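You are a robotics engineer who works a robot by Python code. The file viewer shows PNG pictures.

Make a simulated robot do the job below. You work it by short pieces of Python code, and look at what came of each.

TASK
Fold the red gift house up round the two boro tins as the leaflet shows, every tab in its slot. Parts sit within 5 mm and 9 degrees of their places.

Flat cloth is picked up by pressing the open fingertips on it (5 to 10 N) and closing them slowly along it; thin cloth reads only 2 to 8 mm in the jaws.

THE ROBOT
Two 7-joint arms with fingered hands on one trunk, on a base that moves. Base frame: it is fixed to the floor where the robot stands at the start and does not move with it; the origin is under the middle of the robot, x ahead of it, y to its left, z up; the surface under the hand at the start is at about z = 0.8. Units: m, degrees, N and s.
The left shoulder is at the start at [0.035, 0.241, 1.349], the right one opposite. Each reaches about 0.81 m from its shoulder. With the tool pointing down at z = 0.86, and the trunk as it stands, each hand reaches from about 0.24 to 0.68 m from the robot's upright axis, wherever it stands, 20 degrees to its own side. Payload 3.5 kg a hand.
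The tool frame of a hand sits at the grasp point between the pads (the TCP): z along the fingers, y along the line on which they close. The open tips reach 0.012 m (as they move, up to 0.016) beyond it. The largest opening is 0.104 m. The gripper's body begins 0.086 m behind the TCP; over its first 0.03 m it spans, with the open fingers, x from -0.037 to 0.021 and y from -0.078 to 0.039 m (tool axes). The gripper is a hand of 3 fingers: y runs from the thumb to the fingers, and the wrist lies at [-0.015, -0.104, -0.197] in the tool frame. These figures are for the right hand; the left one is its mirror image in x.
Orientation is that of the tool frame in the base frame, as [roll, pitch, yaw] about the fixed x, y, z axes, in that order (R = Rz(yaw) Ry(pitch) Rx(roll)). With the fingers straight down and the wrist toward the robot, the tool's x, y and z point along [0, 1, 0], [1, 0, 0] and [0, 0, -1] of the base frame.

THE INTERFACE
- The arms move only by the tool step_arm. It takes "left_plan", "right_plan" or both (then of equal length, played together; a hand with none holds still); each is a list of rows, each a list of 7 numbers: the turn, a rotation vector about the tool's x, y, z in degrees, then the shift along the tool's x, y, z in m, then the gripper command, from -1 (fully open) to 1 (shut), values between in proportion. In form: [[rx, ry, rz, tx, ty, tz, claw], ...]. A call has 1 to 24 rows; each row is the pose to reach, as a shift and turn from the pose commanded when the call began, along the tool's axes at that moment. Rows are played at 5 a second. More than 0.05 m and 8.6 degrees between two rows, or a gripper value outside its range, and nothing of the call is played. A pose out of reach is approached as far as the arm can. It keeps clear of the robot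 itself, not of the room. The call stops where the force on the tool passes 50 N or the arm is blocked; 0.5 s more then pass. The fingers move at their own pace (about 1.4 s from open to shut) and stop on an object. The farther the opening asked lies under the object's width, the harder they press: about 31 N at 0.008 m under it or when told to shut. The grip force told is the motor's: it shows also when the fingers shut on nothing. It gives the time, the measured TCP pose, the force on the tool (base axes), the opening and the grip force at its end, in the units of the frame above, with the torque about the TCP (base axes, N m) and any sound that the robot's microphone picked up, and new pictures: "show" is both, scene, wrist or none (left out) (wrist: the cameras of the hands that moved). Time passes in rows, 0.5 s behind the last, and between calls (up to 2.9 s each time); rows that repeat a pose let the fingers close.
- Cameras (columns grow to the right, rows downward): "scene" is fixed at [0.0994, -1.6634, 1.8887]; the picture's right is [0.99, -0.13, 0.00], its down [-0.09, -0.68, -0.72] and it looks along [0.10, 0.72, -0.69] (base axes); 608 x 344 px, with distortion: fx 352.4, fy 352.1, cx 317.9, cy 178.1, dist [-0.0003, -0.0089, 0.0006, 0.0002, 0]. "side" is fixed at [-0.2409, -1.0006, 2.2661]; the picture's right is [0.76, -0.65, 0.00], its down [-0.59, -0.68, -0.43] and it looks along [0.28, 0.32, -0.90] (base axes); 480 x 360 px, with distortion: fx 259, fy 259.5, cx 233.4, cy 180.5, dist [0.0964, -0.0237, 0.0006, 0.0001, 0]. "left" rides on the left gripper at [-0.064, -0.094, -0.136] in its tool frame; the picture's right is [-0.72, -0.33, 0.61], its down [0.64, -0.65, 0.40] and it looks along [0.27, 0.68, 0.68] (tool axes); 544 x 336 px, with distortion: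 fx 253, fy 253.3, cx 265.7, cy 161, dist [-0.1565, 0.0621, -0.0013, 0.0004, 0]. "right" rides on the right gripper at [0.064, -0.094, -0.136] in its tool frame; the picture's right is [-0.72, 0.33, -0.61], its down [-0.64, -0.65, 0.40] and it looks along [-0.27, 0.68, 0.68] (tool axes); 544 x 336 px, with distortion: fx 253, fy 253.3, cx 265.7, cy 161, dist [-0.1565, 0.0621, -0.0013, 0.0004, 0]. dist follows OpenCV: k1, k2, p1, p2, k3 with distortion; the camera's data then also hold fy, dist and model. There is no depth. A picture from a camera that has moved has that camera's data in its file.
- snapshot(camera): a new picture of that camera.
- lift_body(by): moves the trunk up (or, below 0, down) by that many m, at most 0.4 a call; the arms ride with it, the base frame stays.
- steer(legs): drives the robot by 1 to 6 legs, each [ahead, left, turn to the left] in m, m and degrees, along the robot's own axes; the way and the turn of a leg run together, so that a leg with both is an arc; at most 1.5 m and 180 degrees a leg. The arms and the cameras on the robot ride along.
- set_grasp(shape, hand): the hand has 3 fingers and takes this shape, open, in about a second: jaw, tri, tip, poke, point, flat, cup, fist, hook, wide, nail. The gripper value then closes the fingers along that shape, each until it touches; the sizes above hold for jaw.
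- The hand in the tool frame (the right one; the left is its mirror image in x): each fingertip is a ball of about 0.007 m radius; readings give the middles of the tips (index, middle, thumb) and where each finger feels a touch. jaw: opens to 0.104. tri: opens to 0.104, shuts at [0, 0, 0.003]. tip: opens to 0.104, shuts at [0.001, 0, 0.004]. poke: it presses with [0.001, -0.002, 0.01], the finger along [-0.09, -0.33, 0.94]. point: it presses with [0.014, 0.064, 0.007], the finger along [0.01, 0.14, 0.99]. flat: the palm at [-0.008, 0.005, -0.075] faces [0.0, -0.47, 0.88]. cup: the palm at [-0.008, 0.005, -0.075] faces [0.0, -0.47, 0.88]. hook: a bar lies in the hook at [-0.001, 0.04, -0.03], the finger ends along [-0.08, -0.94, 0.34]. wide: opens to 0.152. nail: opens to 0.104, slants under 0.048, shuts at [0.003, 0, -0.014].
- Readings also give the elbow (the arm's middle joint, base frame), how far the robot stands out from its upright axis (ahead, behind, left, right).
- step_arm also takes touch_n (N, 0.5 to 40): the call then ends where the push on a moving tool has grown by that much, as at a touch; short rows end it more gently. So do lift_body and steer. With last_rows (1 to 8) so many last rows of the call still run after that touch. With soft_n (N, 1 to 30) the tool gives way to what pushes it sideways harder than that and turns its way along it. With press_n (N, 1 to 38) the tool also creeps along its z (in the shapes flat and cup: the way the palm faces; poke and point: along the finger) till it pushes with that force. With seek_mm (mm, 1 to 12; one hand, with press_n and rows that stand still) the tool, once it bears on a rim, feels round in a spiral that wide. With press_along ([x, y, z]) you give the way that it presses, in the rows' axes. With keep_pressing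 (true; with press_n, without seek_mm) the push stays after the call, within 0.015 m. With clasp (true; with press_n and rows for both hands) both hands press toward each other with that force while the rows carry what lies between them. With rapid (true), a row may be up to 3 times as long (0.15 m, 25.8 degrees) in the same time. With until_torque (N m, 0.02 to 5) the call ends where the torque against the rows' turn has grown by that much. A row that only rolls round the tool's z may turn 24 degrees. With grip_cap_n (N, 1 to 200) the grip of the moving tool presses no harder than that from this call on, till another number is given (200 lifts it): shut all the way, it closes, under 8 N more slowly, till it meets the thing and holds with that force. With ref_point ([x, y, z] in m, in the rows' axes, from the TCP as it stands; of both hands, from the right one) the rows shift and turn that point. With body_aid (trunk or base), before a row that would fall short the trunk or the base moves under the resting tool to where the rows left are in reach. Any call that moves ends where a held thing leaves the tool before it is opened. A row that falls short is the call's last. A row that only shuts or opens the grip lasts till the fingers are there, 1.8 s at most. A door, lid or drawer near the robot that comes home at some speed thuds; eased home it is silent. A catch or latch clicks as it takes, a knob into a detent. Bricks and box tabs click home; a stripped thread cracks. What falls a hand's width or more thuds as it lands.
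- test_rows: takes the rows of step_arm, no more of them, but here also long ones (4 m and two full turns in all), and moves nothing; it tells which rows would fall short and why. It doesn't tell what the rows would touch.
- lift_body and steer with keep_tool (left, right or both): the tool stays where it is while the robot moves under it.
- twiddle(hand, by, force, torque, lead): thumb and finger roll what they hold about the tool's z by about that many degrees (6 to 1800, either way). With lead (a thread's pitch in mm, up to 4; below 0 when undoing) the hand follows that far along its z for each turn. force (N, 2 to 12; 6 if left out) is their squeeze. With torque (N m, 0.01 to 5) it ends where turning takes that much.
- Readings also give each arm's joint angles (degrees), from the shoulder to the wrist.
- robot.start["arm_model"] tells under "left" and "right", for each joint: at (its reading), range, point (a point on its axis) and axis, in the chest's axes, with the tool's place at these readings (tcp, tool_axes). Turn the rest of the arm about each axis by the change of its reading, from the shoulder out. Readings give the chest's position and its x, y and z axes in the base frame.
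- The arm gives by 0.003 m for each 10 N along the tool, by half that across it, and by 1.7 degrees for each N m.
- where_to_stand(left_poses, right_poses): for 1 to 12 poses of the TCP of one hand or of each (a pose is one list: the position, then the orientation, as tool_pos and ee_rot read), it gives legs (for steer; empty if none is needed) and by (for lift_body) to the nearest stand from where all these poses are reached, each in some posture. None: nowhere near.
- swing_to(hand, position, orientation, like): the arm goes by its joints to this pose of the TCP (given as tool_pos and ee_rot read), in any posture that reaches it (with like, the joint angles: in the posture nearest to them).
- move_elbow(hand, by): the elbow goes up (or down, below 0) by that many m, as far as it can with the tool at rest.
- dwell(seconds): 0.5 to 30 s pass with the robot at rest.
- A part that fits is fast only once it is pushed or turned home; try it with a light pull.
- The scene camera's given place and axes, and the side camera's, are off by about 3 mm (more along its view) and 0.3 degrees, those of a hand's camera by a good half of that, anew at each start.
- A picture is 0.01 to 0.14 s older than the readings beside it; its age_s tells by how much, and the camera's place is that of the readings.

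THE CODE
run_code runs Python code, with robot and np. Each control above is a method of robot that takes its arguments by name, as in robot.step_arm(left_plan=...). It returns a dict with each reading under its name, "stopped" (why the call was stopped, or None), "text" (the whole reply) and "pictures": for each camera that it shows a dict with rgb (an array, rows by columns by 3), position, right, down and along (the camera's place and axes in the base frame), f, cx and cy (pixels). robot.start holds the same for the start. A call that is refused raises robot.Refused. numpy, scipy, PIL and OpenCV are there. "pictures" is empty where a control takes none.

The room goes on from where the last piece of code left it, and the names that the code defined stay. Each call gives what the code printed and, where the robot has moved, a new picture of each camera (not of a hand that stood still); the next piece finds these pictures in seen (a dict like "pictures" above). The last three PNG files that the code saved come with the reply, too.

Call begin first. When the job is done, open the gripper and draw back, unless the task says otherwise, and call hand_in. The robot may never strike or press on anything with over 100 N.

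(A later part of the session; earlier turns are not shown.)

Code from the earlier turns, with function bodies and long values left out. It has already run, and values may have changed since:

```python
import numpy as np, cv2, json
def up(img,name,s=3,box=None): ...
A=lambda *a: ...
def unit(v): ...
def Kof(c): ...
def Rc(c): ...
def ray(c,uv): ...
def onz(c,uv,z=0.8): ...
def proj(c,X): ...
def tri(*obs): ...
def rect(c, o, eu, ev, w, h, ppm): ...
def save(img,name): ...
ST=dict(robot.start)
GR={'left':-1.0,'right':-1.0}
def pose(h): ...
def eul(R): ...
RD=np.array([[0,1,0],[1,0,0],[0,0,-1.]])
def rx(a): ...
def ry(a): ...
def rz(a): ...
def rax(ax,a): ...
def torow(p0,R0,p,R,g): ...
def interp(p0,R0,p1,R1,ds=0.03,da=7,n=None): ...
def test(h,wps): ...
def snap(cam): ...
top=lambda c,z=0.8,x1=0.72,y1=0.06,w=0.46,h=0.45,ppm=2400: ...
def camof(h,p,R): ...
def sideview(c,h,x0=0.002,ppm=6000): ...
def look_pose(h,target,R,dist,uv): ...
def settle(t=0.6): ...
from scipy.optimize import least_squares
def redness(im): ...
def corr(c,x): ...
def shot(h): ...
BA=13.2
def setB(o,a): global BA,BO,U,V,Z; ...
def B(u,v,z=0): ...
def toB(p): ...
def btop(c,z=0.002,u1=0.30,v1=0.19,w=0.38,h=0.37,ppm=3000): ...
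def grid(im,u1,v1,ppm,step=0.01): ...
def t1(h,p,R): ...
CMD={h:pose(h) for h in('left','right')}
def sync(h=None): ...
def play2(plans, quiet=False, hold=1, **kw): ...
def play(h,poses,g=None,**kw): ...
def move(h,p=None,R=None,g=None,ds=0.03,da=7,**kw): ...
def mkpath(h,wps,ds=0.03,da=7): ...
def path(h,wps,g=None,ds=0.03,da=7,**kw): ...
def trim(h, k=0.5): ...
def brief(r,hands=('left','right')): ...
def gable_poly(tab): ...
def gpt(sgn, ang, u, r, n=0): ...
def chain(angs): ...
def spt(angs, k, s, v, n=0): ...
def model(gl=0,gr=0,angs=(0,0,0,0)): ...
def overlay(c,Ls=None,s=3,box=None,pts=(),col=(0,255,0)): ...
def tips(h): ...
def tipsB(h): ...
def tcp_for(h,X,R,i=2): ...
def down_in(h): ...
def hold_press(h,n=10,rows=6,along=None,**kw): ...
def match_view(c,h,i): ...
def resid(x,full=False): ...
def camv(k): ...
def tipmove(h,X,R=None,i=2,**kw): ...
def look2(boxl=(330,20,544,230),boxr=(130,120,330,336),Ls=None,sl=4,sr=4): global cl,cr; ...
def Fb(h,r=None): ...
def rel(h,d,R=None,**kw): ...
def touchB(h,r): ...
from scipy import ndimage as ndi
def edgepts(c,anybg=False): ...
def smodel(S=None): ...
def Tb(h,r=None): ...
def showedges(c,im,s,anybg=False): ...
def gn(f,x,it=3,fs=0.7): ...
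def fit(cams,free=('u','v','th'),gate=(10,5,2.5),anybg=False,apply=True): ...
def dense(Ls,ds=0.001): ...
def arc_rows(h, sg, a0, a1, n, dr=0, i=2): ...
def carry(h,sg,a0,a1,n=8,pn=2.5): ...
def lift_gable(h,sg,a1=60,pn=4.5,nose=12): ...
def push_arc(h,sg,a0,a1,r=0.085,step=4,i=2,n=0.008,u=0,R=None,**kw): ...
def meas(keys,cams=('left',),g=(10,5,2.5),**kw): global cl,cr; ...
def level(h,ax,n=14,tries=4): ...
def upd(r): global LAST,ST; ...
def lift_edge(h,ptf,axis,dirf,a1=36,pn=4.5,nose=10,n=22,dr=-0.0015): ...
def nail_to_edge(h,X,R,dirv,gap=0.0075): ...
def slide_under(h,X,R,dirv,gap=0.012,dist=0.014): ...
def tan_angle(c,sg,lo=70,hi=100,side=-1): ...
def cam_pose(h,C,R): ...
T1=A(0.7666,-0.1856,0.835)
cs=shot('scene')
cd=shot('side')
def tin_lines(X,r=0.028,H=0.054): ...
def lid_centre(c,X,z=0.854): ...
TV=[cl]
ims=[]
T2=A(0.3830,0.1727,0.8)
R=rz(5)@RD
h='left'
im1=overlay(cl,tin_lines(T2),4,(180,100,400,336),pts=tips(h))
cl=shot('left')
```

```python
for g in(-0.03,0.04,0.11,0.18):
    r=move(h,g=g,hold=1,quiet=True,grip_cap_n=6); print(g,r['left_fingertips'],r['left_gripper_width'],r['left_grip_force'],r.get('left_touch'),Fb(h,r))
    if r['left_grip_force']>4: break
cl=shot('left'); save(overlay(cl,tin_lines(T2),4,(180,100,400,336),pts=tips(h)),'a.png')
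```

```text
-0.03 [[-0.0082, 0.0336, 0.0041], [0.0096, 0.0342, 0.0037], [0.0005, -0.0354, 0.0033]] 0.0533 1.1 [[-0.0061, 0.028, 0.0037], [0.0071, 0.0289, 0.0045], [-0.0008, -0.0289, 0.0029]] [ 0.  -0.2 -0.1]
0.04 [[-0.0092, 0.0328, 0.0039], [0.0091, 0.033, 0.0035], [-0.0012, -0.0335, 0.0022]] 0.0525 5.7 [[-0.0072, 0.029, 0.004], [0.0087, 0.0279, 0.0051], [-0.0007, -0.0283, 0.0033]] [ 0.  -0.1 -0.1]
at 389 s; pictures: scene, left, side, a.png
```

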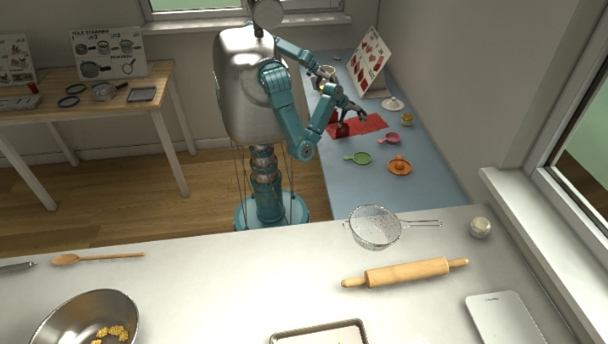

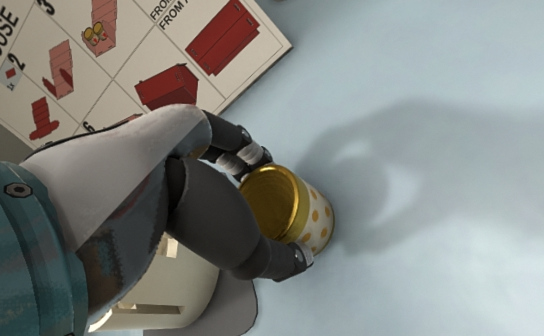

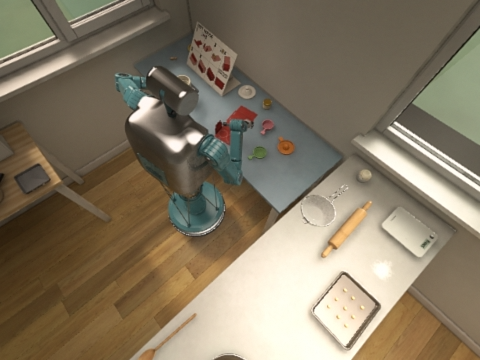

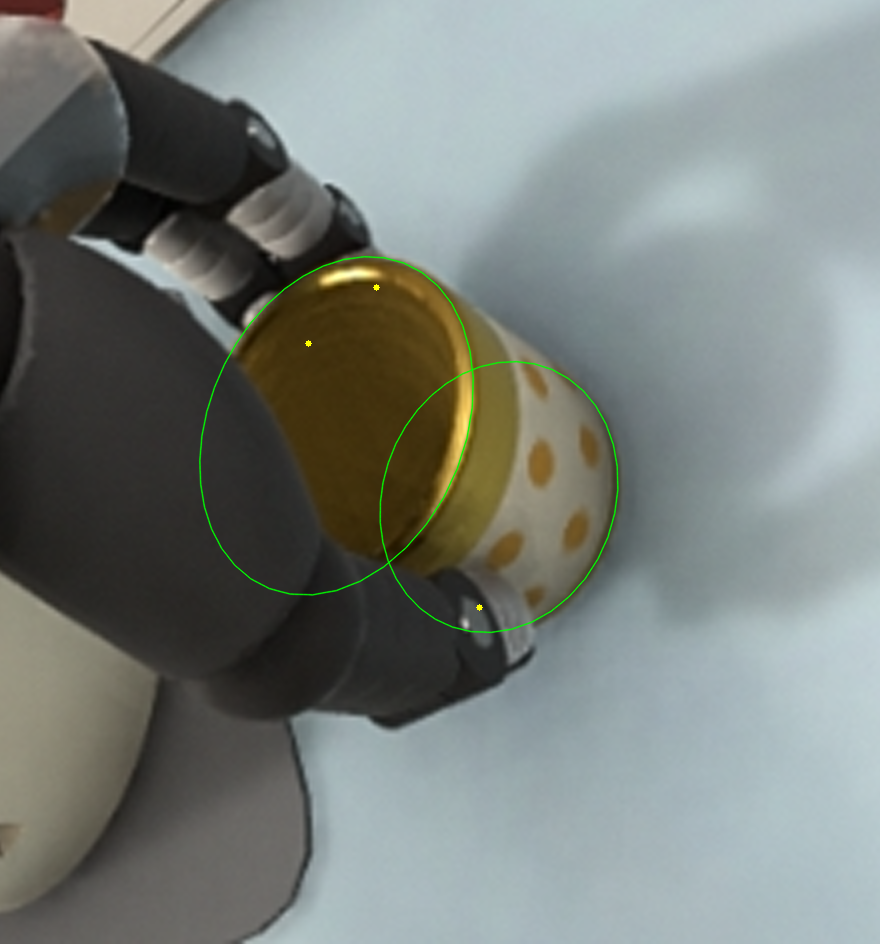

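```python
TIN_T={'left':CMD[h][1].T@(T2-pose(h)[0])}; print(TIN_T)
r=rel(h,(0,0,0.01),ds=0.003,hold=4); print(r['left_fingertips'])
move('right',B(0.03,-0.21,0.13),rz(BA+40)@RD,quiet=True)
r=settle(1); print(r['left_fingertips'],r.get('left_touch'),r['left_mean force'],r['left_grip_force'])
def held_tin(h): p,R=pose(h); return p+R@TIN_T[h]
cl=shot('left'); save(overlay(cl,tin_lines(held_tin(h)),4,(180,100,400,336),pts=tips(h)),'a.png')
```

```text
{'left': array([ 0.0003, -0.0013,  0.0345])}
left t 390.5 B [ 72.8 356.8  45.6] rot [-179.9, -0.3, 94.9] F(uvz) [-0.   0.8 -0.9] w 0.052 gf 5.5
   extra {'left_mean force': [0.09, -0.18, -0.66], 'left_touch': [[-0.0061, 0.0287, 0.0044], [0.009, 0.0284, 0.0045], [-0.0011, -0.0272, 0.0027]], 'right_mean force': [0.14, 0.08, -0.01]}
[[-0.0092, 0.0328, 0.0039], [0.0091, 0.033, 0.0035], [0.0004, -0.0342, 0.0036]]
[[-0.0092, 0.0328, 0.0039], [0.0091, 0.033, 0.0035], [0.0004, -0.0342, 0.0036]] [[-0.0071, 0.0279, 0.0038], [0.0071, 0.0279, 0.0046], [-0.0011, -0.0279, 0.0029]] [-0.02, 0.05, -0.47] 6.3
at 393 s; pictures: scene, right, left, side, a.png
```

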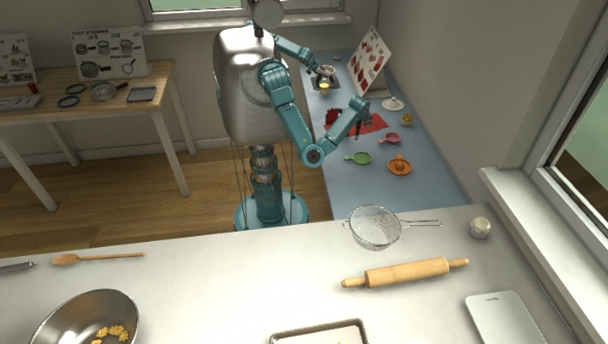

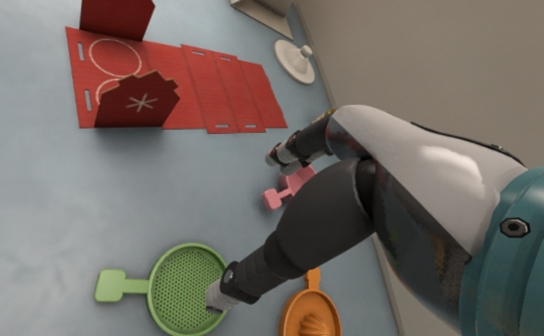

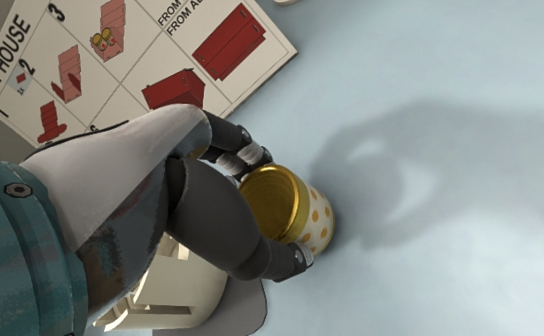

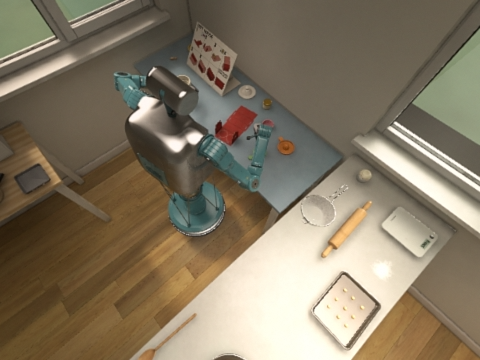

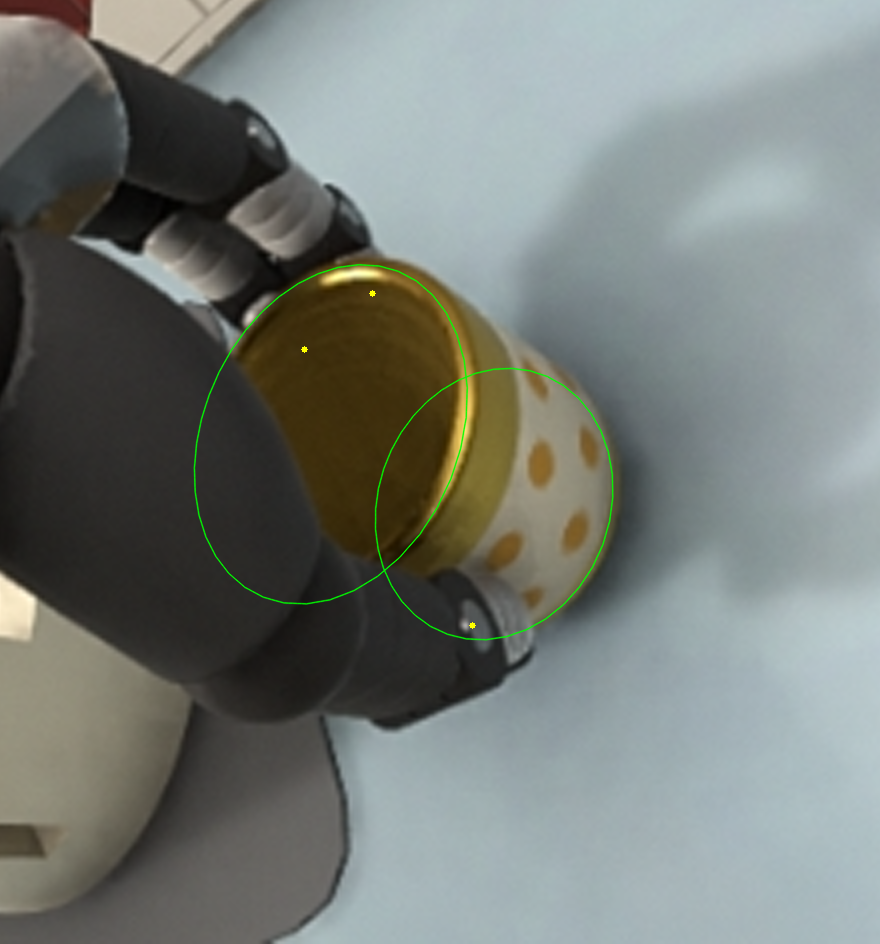

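```python
TIN_T['left']=A(0,0,0.035); R=rz(BA)@RD
path(h,[(CMD[h][0]+A(0,0,0.12),None),(B(0,0.030,0.165),R)],ds=0.02,hold=2)
meas([],('right',))
move(h,B(0,0.031,0.05),R,ds=0.01,touch_n=3,hold=2)
cl=shot('left'); fit([cl]); print(toB(held_tin(h)))
look2(Ls=smodel()+tin_lines(held_tin(h)),boxl=(200,80,460,336),boxr=(20,0,260,200),sl=3.5,sr=3.5)
```

```text
left t 399.0 B [  1.3  32.1 164.2] rot [-179.9, -0.1, 103.5] F(uvz) [-0.2  0.3 -0.9] w 0.0519 gf 6.4
   extra {'left_mean force': [0.2, -0.36, -0.6], 'left_touch': [[-0.0075, 0.0291, 0.0042], [0.0085, 0.0276, 0.0036], [-0.0001, -0.0282, 0.0026]], 'right_mean force': [-0.1, -0.04, 0.26]}
fit {'u': -2.15, 'v': -0.61, 'th': 0.29} n [400] / [400] rms 0.6 BO [ 0.393  -0.1918  0.8   ] BA 13.79 {'gl': 90.0, 'gr': 90.0, 'a1': 0.0, 'a2': 0.0, 'a3': 0.0, 'a4': 0.0}
left t 404.1 B [-0.2 31.2 49.1] rot [-179.9, -0.2, 103.5] F(uvz) [-0.5  0.5 -1.4] w 0.0518 gf 5.9
   extra {'left_mean force': [0.14, -0.37, -0.57], 'left_touch': [[-0.0069, 0.0292, 0.0042], [0.0077, 0.028, 0.0039], [-0.0003, -0.0282, 0.0031]], 'right_mean force': [0.18, -0.09, -0.35]}
fit {'u': 1.27, 'v': -0.36, 'th': -0.29} n [417] / [418] rms 0.63 BO [ 0.3944 -0.1918  0.8   ] BA 13.5 {'gl': 90.0, 'gr': 90.0, 'a1': 0.0, 'a2': 0.0, 'a3': 0.0, 'a4': 0.0}
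[-0.0017  0.0317  0.0141]
at 404 s; pictures: scene, left, side, a.png
```

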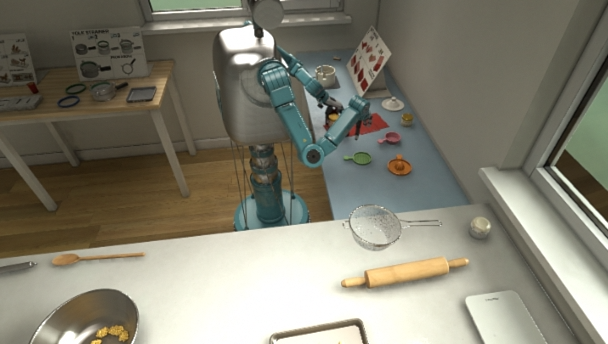

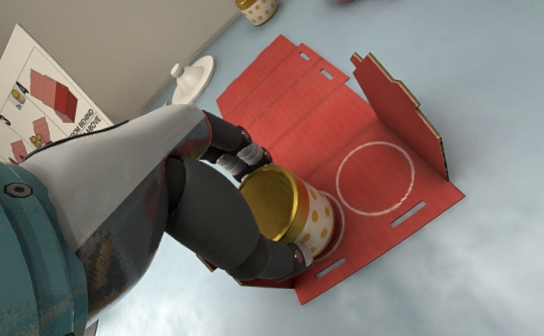

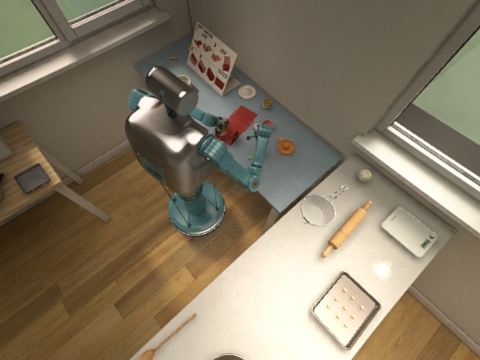

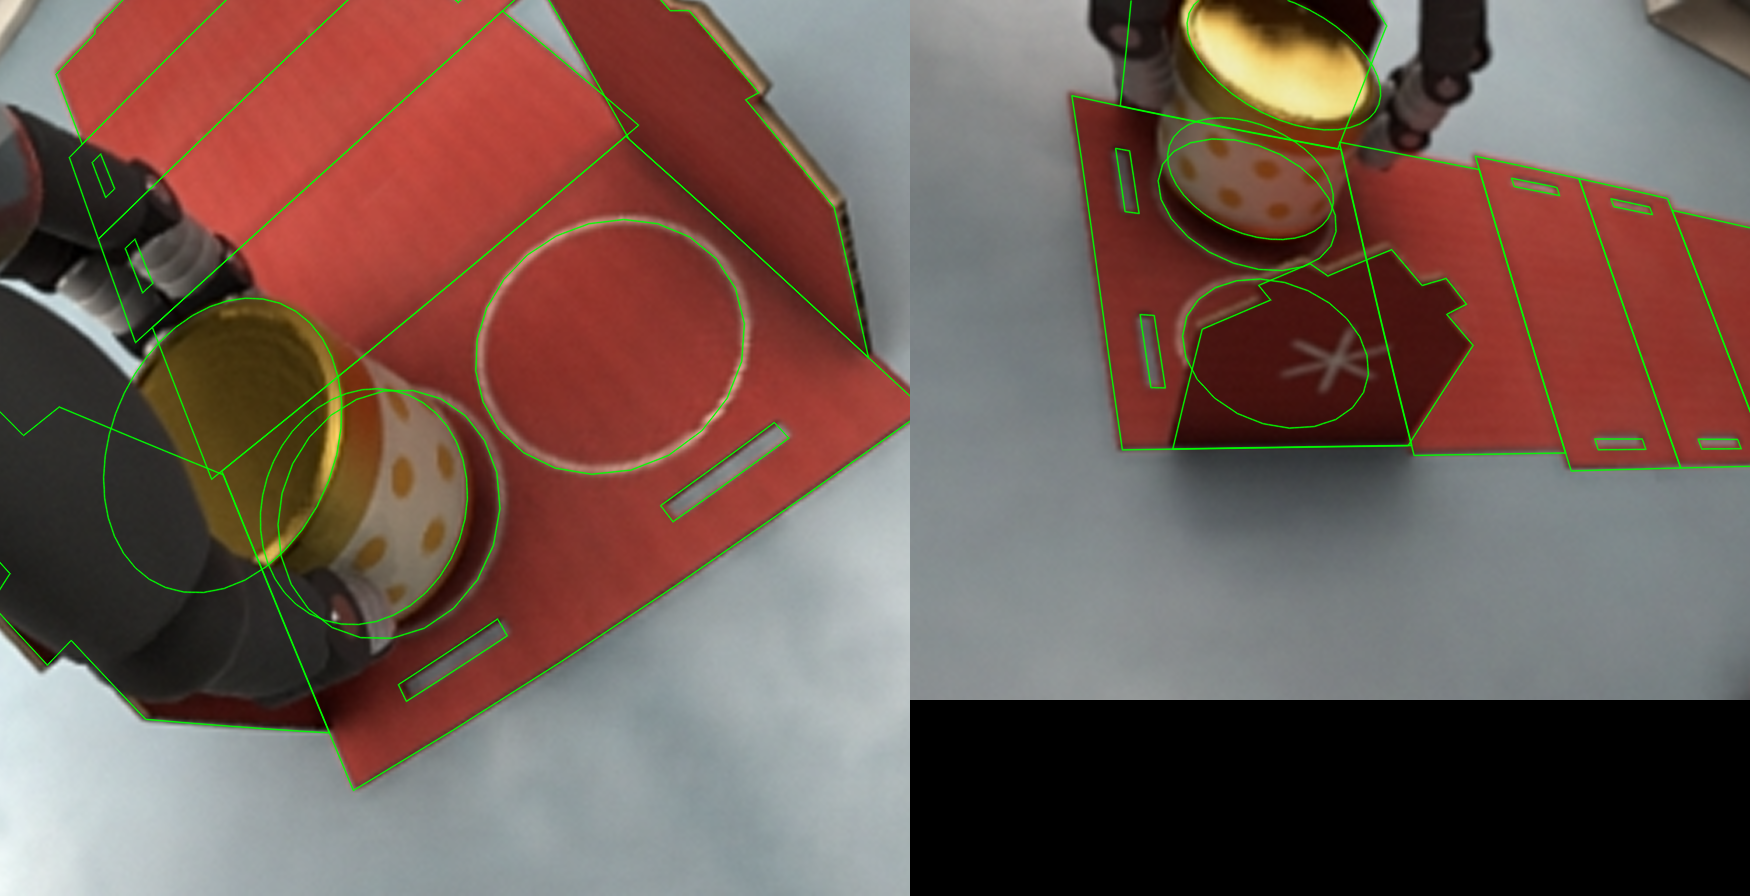

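```python
rel(h,(0.0015,0,-0.008),ds=0.003,quiet=True,hold=2)
cl=shot('left'); fit([cl]); d=toB(held_tin(h)); print(d)
r=rel(h,(-d[0]*0.7,(0.032-d[1])*0.7,-0.002),quiet=True,hold=2)
r=rel(h,(0,0,-0.008),ds=0.001,touch_n=2); 
cl=shot('left'); fit([cl]); print(toB(held_tin(h)))
move(h,g=-0.15,quiet=True,hold=1); move(h,g=-0.45,quiet=True,hold=1)
rel(h,(0,0,0.13),ds=0.012)
move(h,B(-0.01,0.09,0.17),R,quiet=True); settle(); trim(h)
meas([],('left',))
save(overlay(cl,smodel()+tin_lines(B(0,0.032,0.002)),4,(230,40,544,336)),'a.png')
```

```text
fit {'u': -1.53, 'v': -1.28, 'th': 0.15} n [428] / [430] rms 0.61 BO [ 0.3932 -0.1934  0.8   ] BA 13.65 {'gl': 90.0, 'gr': 90.0, 'a1': 0.0, 'a2': 0.0, 'a3': 0.0, 'a4': 0.0}
[0.0013 0.033  0.0051]
STOPPED: stopped in row 5 (left hand): the force on the tool changed by as much as was asked; the commanded pose now lies on the row's line, as far along as the tool got
left t 407.5 B [-0.8 32.2 36.4] rot [-180.0, -0.1, 103.5] F(uvz) [ 0.1 -0.2  0.3] w 0.0522 gf 6.4
   extra {'left_touch': [[-0.0067, 0.0276, 0.004], [0.0085, 0.0281, 0.0044], [-0.0011, -0.0287, 0.0035]], 'stopped in row 5 (left hand)': "the force on the tool changed by as much as was asked; the commanded pose now lies on the row's line, as far along as the tool got"}
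fit {'u': 2.01, 'v': 0.59, 'th': -0.12} n [445] / [447] rms 0.69 BO [ 0.395  -0.1924  0.8   ] BA 13.53 {'gl': 90.0, 'gr': 90.0, 'a1': 0.0, 'a2': 0.0, 'a3': 0.0, 'a4': 0.0}
[-0.0029  0.0317  0.0014]
left t 412.2 B [ -0.7  31.7 166.2] rot [-179.9, -0.1, 103.5] F(uvz) [-0.6 -0.4  0.3] w 0.0755 gf 0.1
fit {'u': -1.41, 'v': 0.31, 'th': 0.05} n [374] / [378] rms 0.53 BO [ 0.3935 -0.1924  0.8   ] BA 13.58 {'gl': 90.0, 'gr': 90.0, 'a1': 0.0, 'a2': 0.0, 'a3': 0.0, 'a4': 0.0}
at 414 s; pictures: scene, left, side, a.png
```

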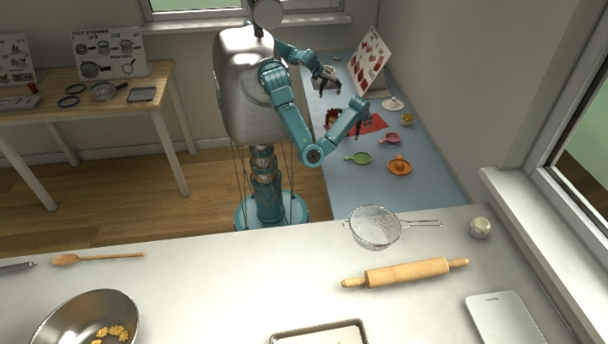

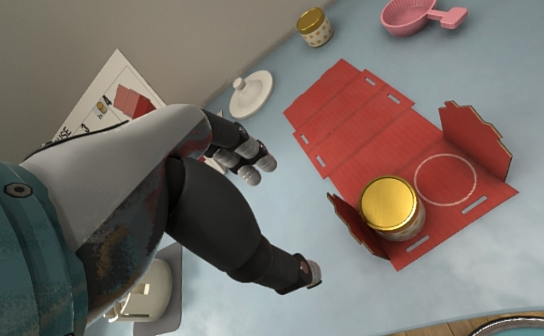

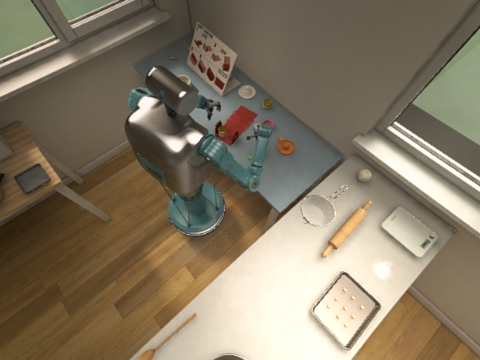

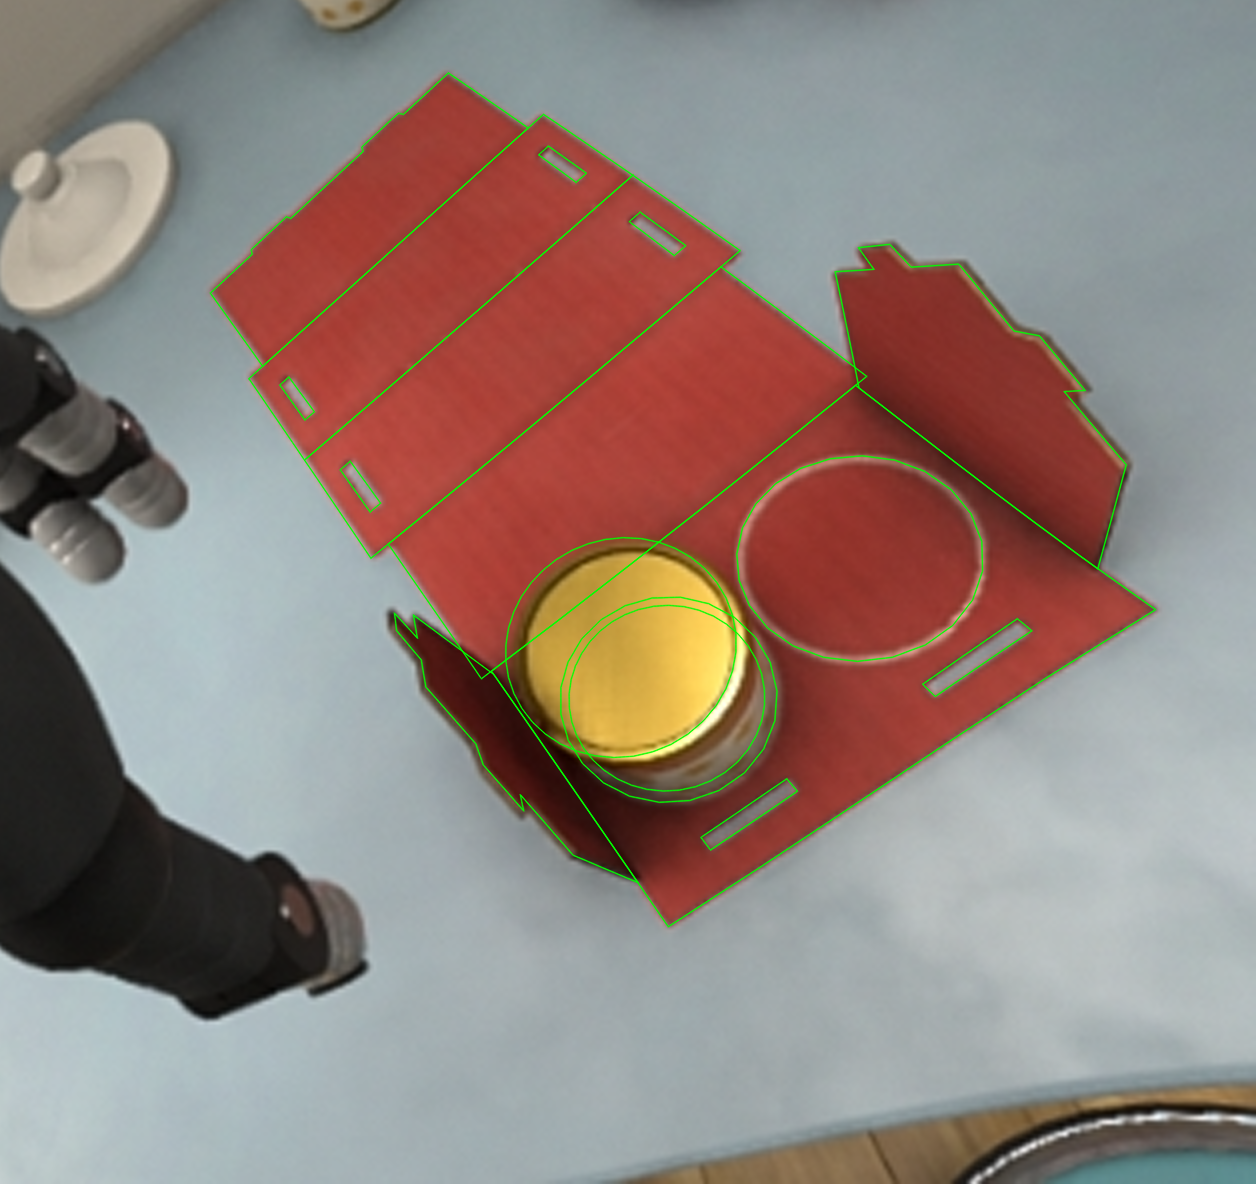

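```python
play2({'left':mkpath('left',[(B(-0.02,0.14,0.22),None)]),'right':mkpath('right',[(B(0.05,-0.21,0.22),rz(BA)@RD)])},quiet=True)
r=upd(robot.steer(legs=[[0,0,30]])); sync(); print(r['stopped'],r['robot x, y, heading'],r['chest position'])
for yaw in (0,13,30,45):
    t1('right',T1,rz(yaw)@RD); t1('right',T1+A(0,0,0.1),rz(yaw)@RD)
t1('right',B(0,-0.032,0.036),rz(BA)@RD); t1('right',B(0,-0.032,0.16),rz(BA)@RD)
```

```text
None [0.0013, -0.2478, 41.7] [0.026, -0.2265, 1.2502]
right [ 0.767 -0.186  0.835] [180.   0.  90.] every row is in reach
right [ 0.767 -0.186  0.935] [180.   0.  90.] every row is in reach
right [ 0.767 -0.186  0.835] [180.   0. 103.] every row is in reach
right [ 0.767 -0.186  0.935] [180.   0. 103.] every row is in reach
right [ 0.767 -0.186  0.835] [180.   0. 120.] every row is in reach
right [ 0.767 -0.186  0.935] [180.   0. 120.] every row is in reach
right [ 0.767 -0.186  0.835] [180.   0. 135.] every row is in reach
right [ 0.767 -0.186  0.935] [180.   0. 135.] every row is in reach
right [ 0.401 -0.224  0.836] [180.   0. 104.] every row is in reach
right [ 0.401 -0.224  0.96 ] [180.   0. 104.] right hand would fall short: row 1 (row 1: joint 4, 6 at its end (1 is at the shoulder); short by 0.079 m and 14.0 degrees; the last pose is in reach with the trunk moved by 0.1 m; with body_aid the robot looks for a place from which the rows are in reach)
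at 417 s; pictures: scene, right, left, side
```

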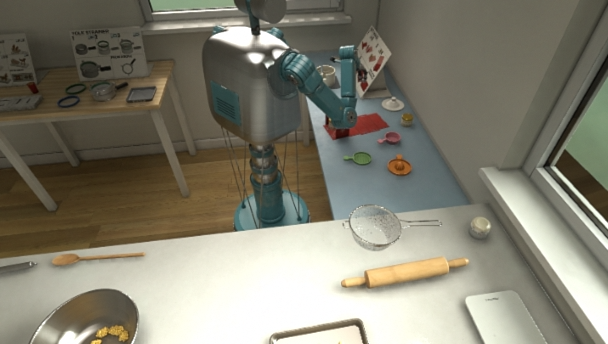

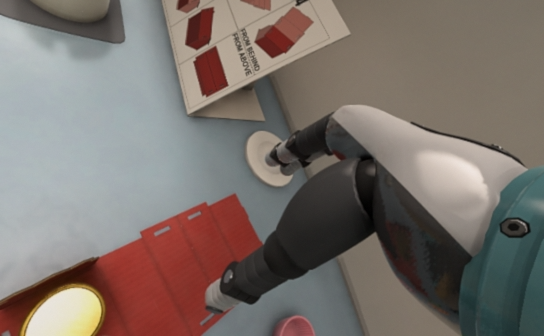

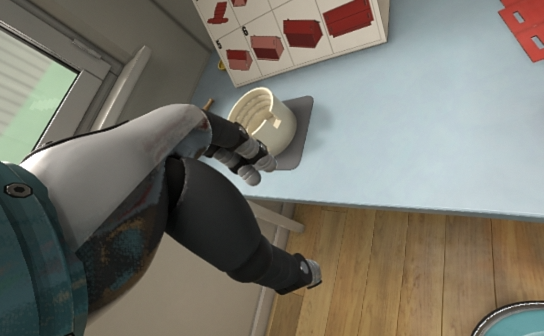

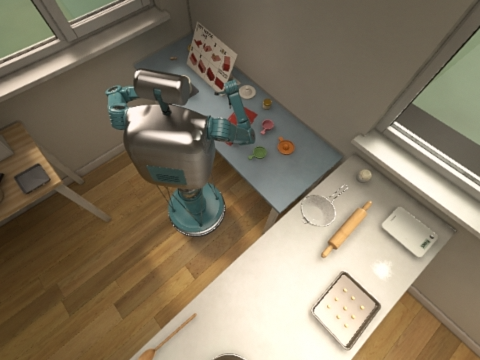

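```python
h='right'
upd(robot.set_grasp(shape='tri',hand=h)); GR[h]=-1
TV=[]; T1=A(0.7666,-0.1856,0.852)
for R_,dist,uv in[(rz(20)@RD,0.33,(190,130)),(rz(50)@RD,0.29,(170,190))]:
    p=look_pose(h,T1,R_,dist,uv)
    if p[2]>0.93 and p[0]<0.755 and t1(h,p,R_): move(h,p,R_,g=-0.6,quiet=True); settle(); TV.append(shot(h))
    else: print('skip',p)
for z in(0.848,0.852,0.856): print(z,[lid_centre(c,T1,z) for c in TV])
T1=np.r_[np.mean([lid_centre(c,T1,0.851)[:2] for c in TV],0),0.8]
ims=[]
for c in TV:
    q=proj(c,T1+A(0,0,0.03))[0].astype(int); ims.append(overlay(c,tin_lines(T1),5,(q[0]-60,q[1]-60,q[0]+60,q[1]+60)))
ims.append(rect(TV[0],(0.9,-0.08,0.8),(0,-1,0),(-1,0,0),0.2,0.2,3000))
save(np.hstack(ims),'a.png')
```

```text
right [ 0.684 -0.295  0.969] [-180.    0.  110.] every row is in reach
skip [ 0.7808 -0.2435  0.9732]
0.848 [array([ 0.7732, -0.1856,  0.0287])]
0.852 [array([ 0.7701, -0.1869,  0.0283])]
0.856 [array([ 0.767 , -0.1881,  0.0279])]
at 421 s; pictures: scene, right, side, a.png
```

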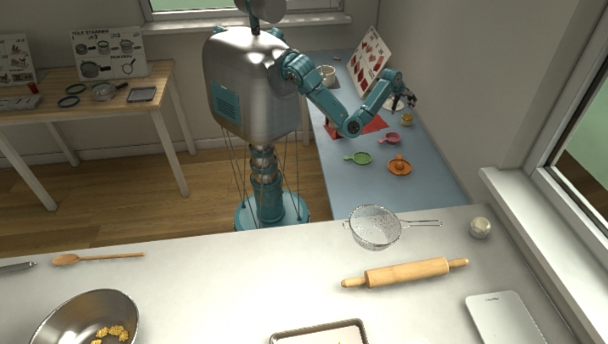

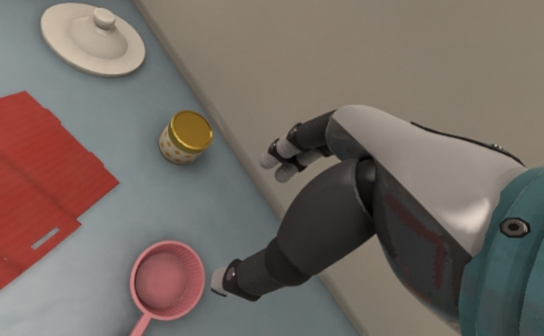

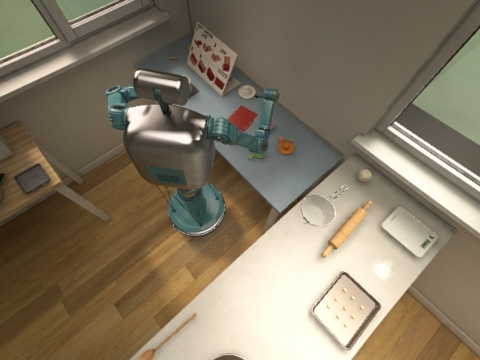

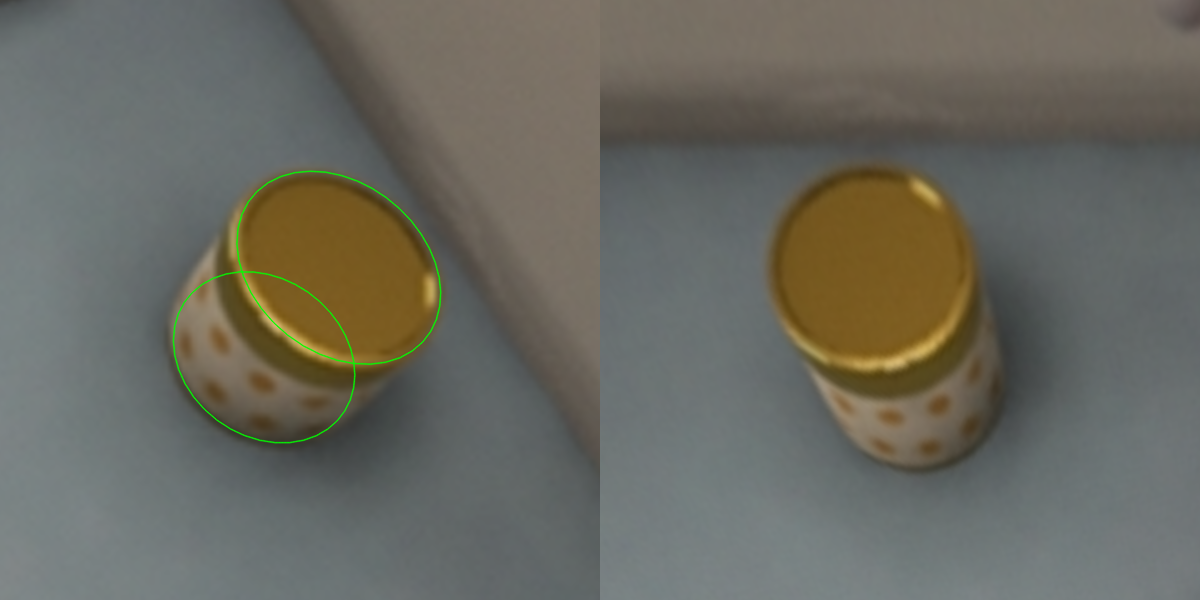

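```python
T1=A(0.770,-0.1862,0.8); R=rz(45)@RD
move(h,T1+A(0,0,0.12),R,quiet=True); move(h,T1+A(0,0,0.08),R,ds=0.01,touch_n=4); settle(); trim(h)
cr=shot(h); print(lid_centre(cr,T1,0.851)); im1=overlay(cr,tin_lines(T1),4,(130,100,350,336),pts=tips(h))
save(im1,'a.png'); print(pose(h)[0])
```

```text
right t 424.8 B [367.3 -83.   80.5] rot [-179.9, 0.2, 134.9] F(uvz) [-0.2  0.1  0.4] w 0.0823 gf 0.1
[ 0.7718 -0.1881  0.0281]
[ 0.7701 -0.1868  0.8803]
at 425 s; pictures: scene, right, side, a.png
```

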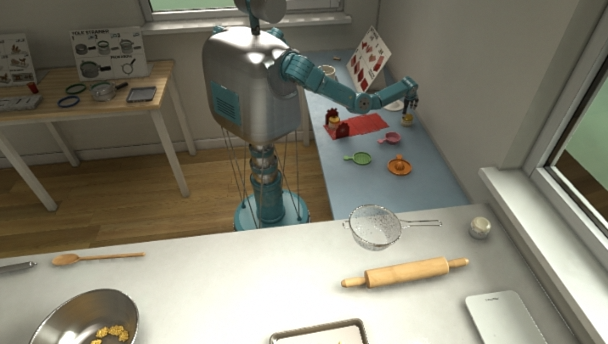

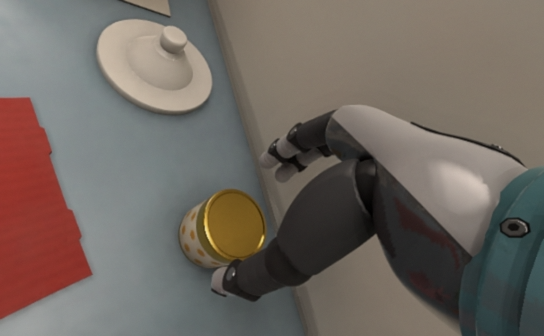

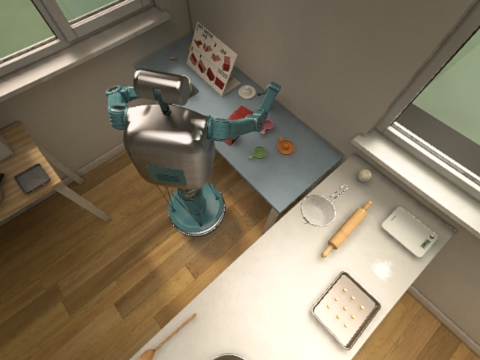

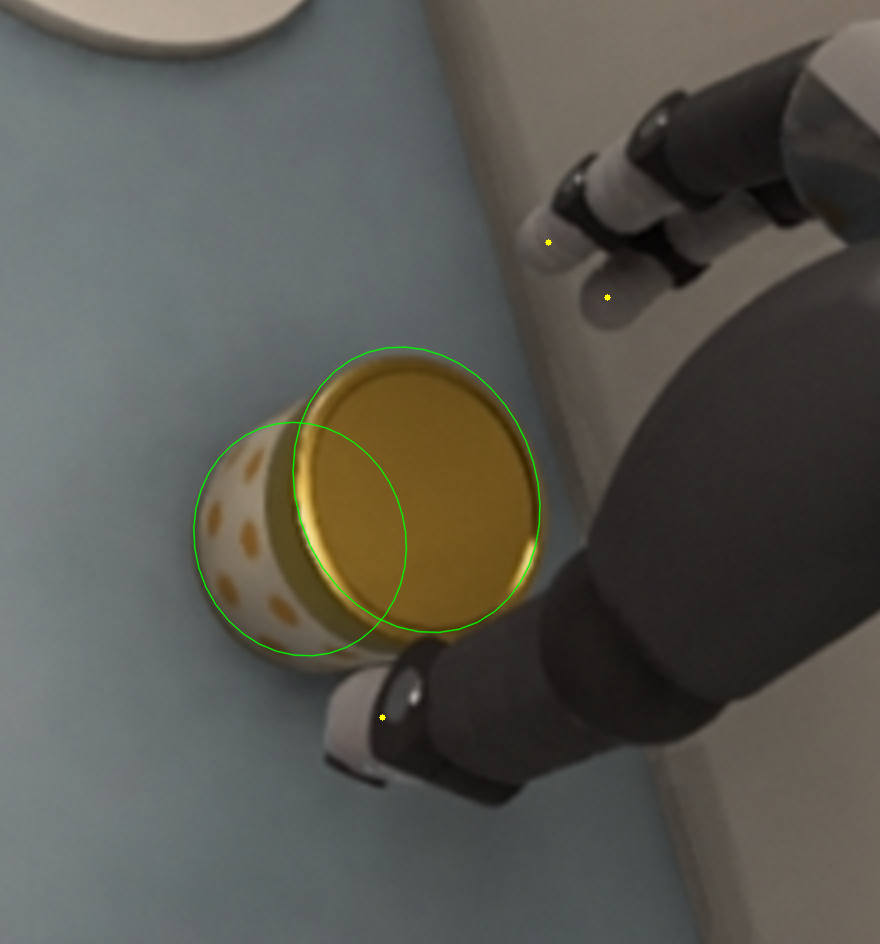

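```python
T1=A(0.7708,-0.1885,0.8)
move(h,T1+A(0,0,0.075),R,quiet=True); move(h,T1+A(0,0,0.035),R,ds=0.008,touch_n=4)
cr=shot(h); im1=overlay(cr,tin_lines(T1),4,(130,100,350,336),pts=tips(h))
for g in(-0.35,-0.2,-0.1,-0.03,0.04,0.11):
    r=move(h,g=g,hold=1,quiet=True,grip_cap_n=6); print(g,r['right_fingertips'],r['right_gripper_width'],r['right_grip_force'],r.get('right_touch'),Fb(h,r))
    if r['right_grip_force']>4.5: break
TIN_T[h]=A(0,0,pose(h)[0][2]-0.8)
cr=shot(h); save(np.hstack([im1,overlay(cr,tin_lines(held_tin(h)),4,(130,100,350,336),pts=tips(h))]),'a.png')
```

```text
right t 428.0 B [367.  -85.1  35.4] rot [-180.0, 0.2, 134.9] F(uvz) [ 0.3 -0.2  0.5] w 0.0823 gf 0.0
-0.35 [[0.0099, 0.0419, 0.0039], [-0.0092, 0.0424, 0.0039], [0.0001, -0.0426, 0.0045]] 0.0739 0.1 None [ 0.1  0.  -0.1]
-0.2 [[0.0086, 0.0378, 0.004], [-0.0093, 0.0382, 0.0043], [-0.0005, -0.0387, 0.0026]] 0.0621 0.0 None [ 0.1 -0.   0.2]
-0.1 [[0.0088, 0.0361, 0.0036], [-0.0088, 0.0362, 0.0042], [-0.0009, -0.0357, 0.0027]] 0.057 0.1 None [-0.  -0.2  0.3]
-0.03 [[0.009, 0.0339, 0.0039], [-0.0087, 0.034, 0.0037], [0.0002, -0.0343, 0.0026]] 0.0527 3.0 [[0.0075, 0.0297, 0.0043], [-0.007, 0.0289, 0.0042], [-0.0004, -0.0274, 0.0027]] [-0.2 -0.2 -0.3]
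0.04 [[0.009, 0.0339, 0.0039], [-0.0085, 0.0333, 0.0041], [0.0002, -0.0343, 0.0026]] 0.0522 6.4 [[0.0072, 0.0292, 0.004], [-0.0082, 0.0275, 0.0038], [0.0, -0.0271, 0.0025]] [ 0.2 -0.1 -0.2]
at 433 s; pictures: scene, right, side, a.png
```

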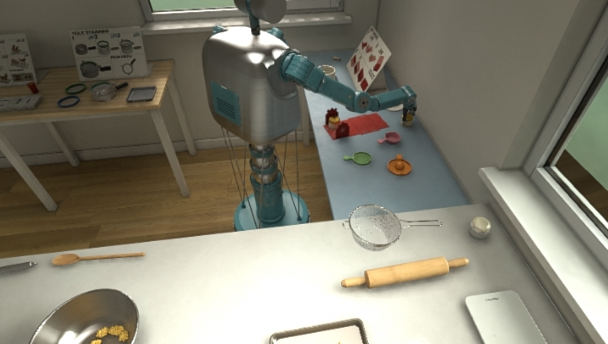

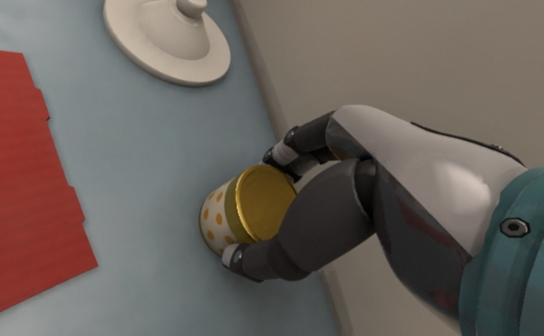

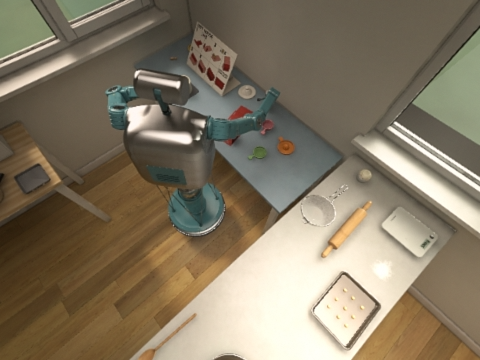

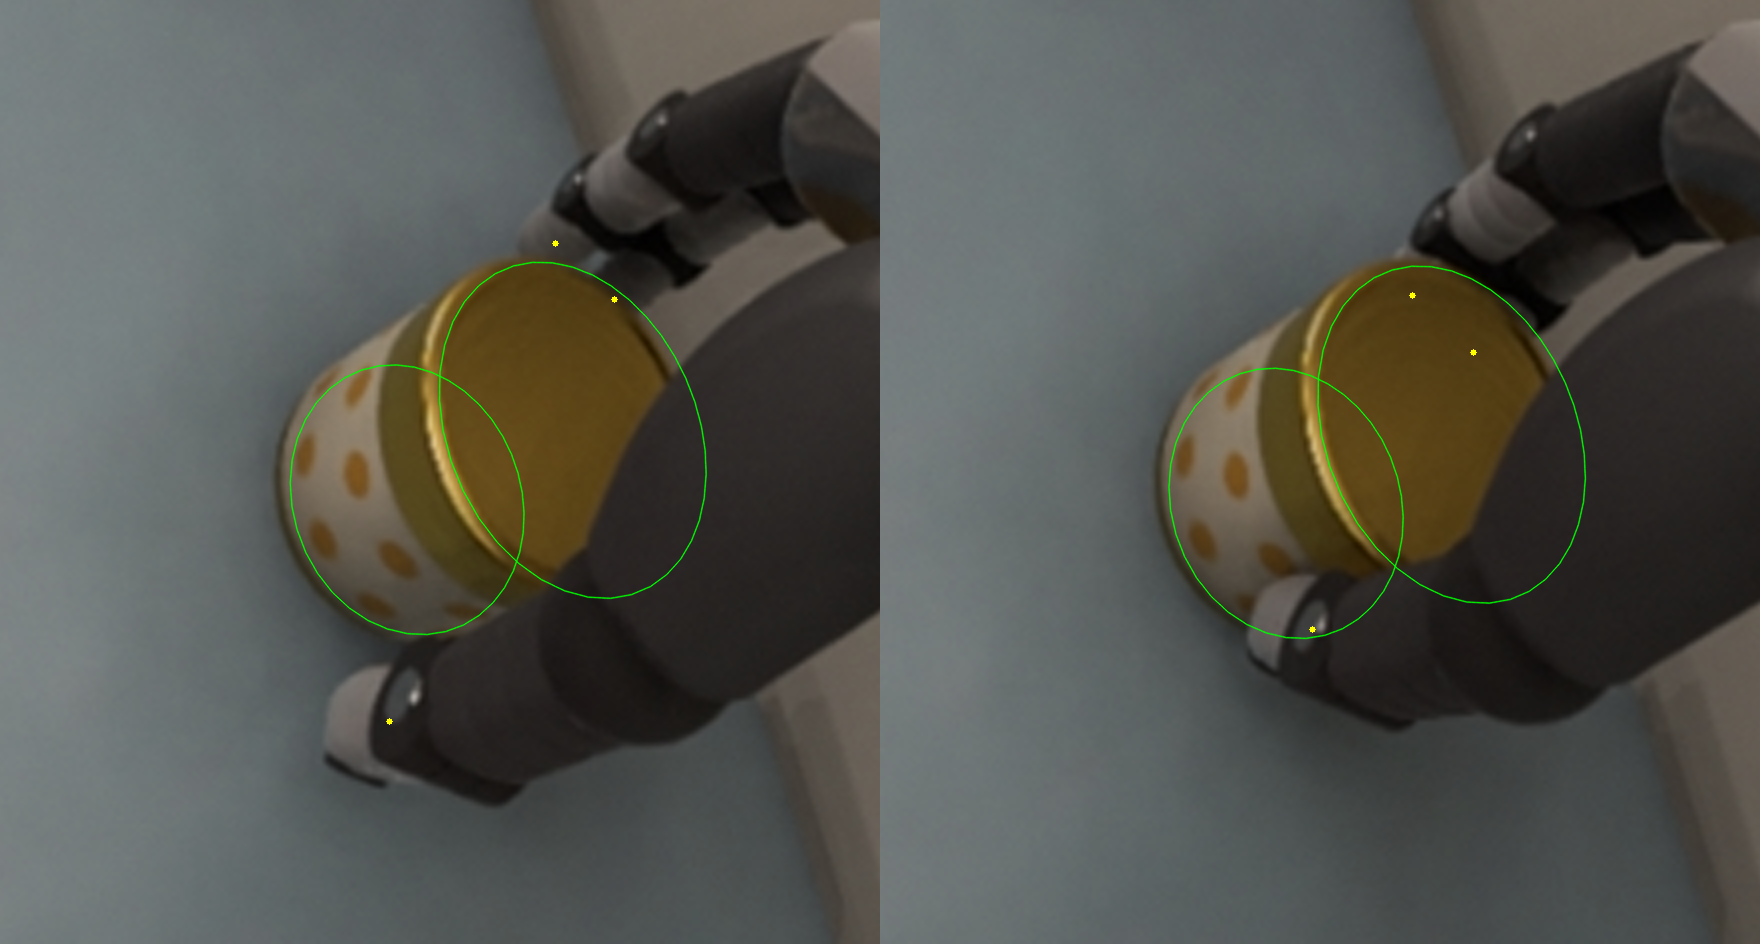

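```python
TIN_T[h]=A(0.0013,0.0004,0.0355)
rel(h,(0,0,0.015),ds=0.004,hold=2)
path(h,[(CMD[h][0]+A(-0.02,0,0.08),None),(A(0.55,-0.10,0.965),rz(43.5)@RD)],ds=0.02,quiet=True)
r=upd(robot.steer(legs=[[0,0,-29.5]])); sync(); print(r['stopped'],r['robot x, y, heading'],r['right_grip_force'])
R=rz(BA)@RD
move(h,B(0,-0.033,0.165),R,ds=0.015,hold=2,quiet=True); trim(h); trim('left')
meas([],('left',))
move(h,B(0,-0.034,0.075),R,ds=0.01,touch_n=3,hold=2)
cr=shot(h); fit([cr]); print(toB(held_tin(h)))
look2(Ls=smodel()+tin_lines(held_tin(h)),boxl=(300,40,544,300),boxr=(60,80,330,336),sl=3.5,sr=3.5)
```

```text
right t 434.1 B [367.4 -86.1  50.1] rot [-179.9, 0.2, 134.9] F(uvz) [ 0.4 -0.2 -0.2] w 0.052 gf 6.4
   extra {'left_mean force': [-0.1, 0.32, -0.08], 'right_mean force': [-0.33, 0.16, -0.69], 'right_touch': [[0.007, 0.0288, 0.0047], [-0.0078, 0.028, 0.0035], [0.001, -0.0278, 0.0025]]}
None [-0.0012, -0.2506, 12.0] 5.2
fit {'u': 0.07, 'v': -0.59, 'th': 0.17} n [276] / [286] rms 0.36 BO [ 0.3937 -0.193   0.8   ] BA 13.75 {'gl': 90.0, 'gr': 90.0, 'a1': 0.0, 'a2': 0.0, 'a3': 0.0, 'a4': 0.0}
right t 447.8 B [  1.2 -33.3  72.6] rot [179.9, 0.0, 103.7] F(uvz) [-0.2  0.1 -0.5] w 0.0516 gf 5.7
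   extra {'left_mean force': [-0.14, 0.15, 0.09], 'right_mean force': [0.22, 0.17, -0.61], 'right_touch': [[0.0075, 0.0285, 0.0042], [-0.0079, 0.029, 0.0036], [-0.0003, -0.0279, 0.0031]]}
fit {'u': -1.79, 'v': 0.16, 'th': 0.03} n [187] / [191] rms 0.45 BO [ 0.392  -0.1933  0.8   ] BA 13.78 {'gl': 90.0, 'gr': 90.0, 'a1': 0.0, 'a2': 0.0, 'a3': 0.0, 'a4': 0.0}
[ 0.0034 -0.0321  0.0371]
at 448 s; pictures: scene, right, left, side, a.png
```

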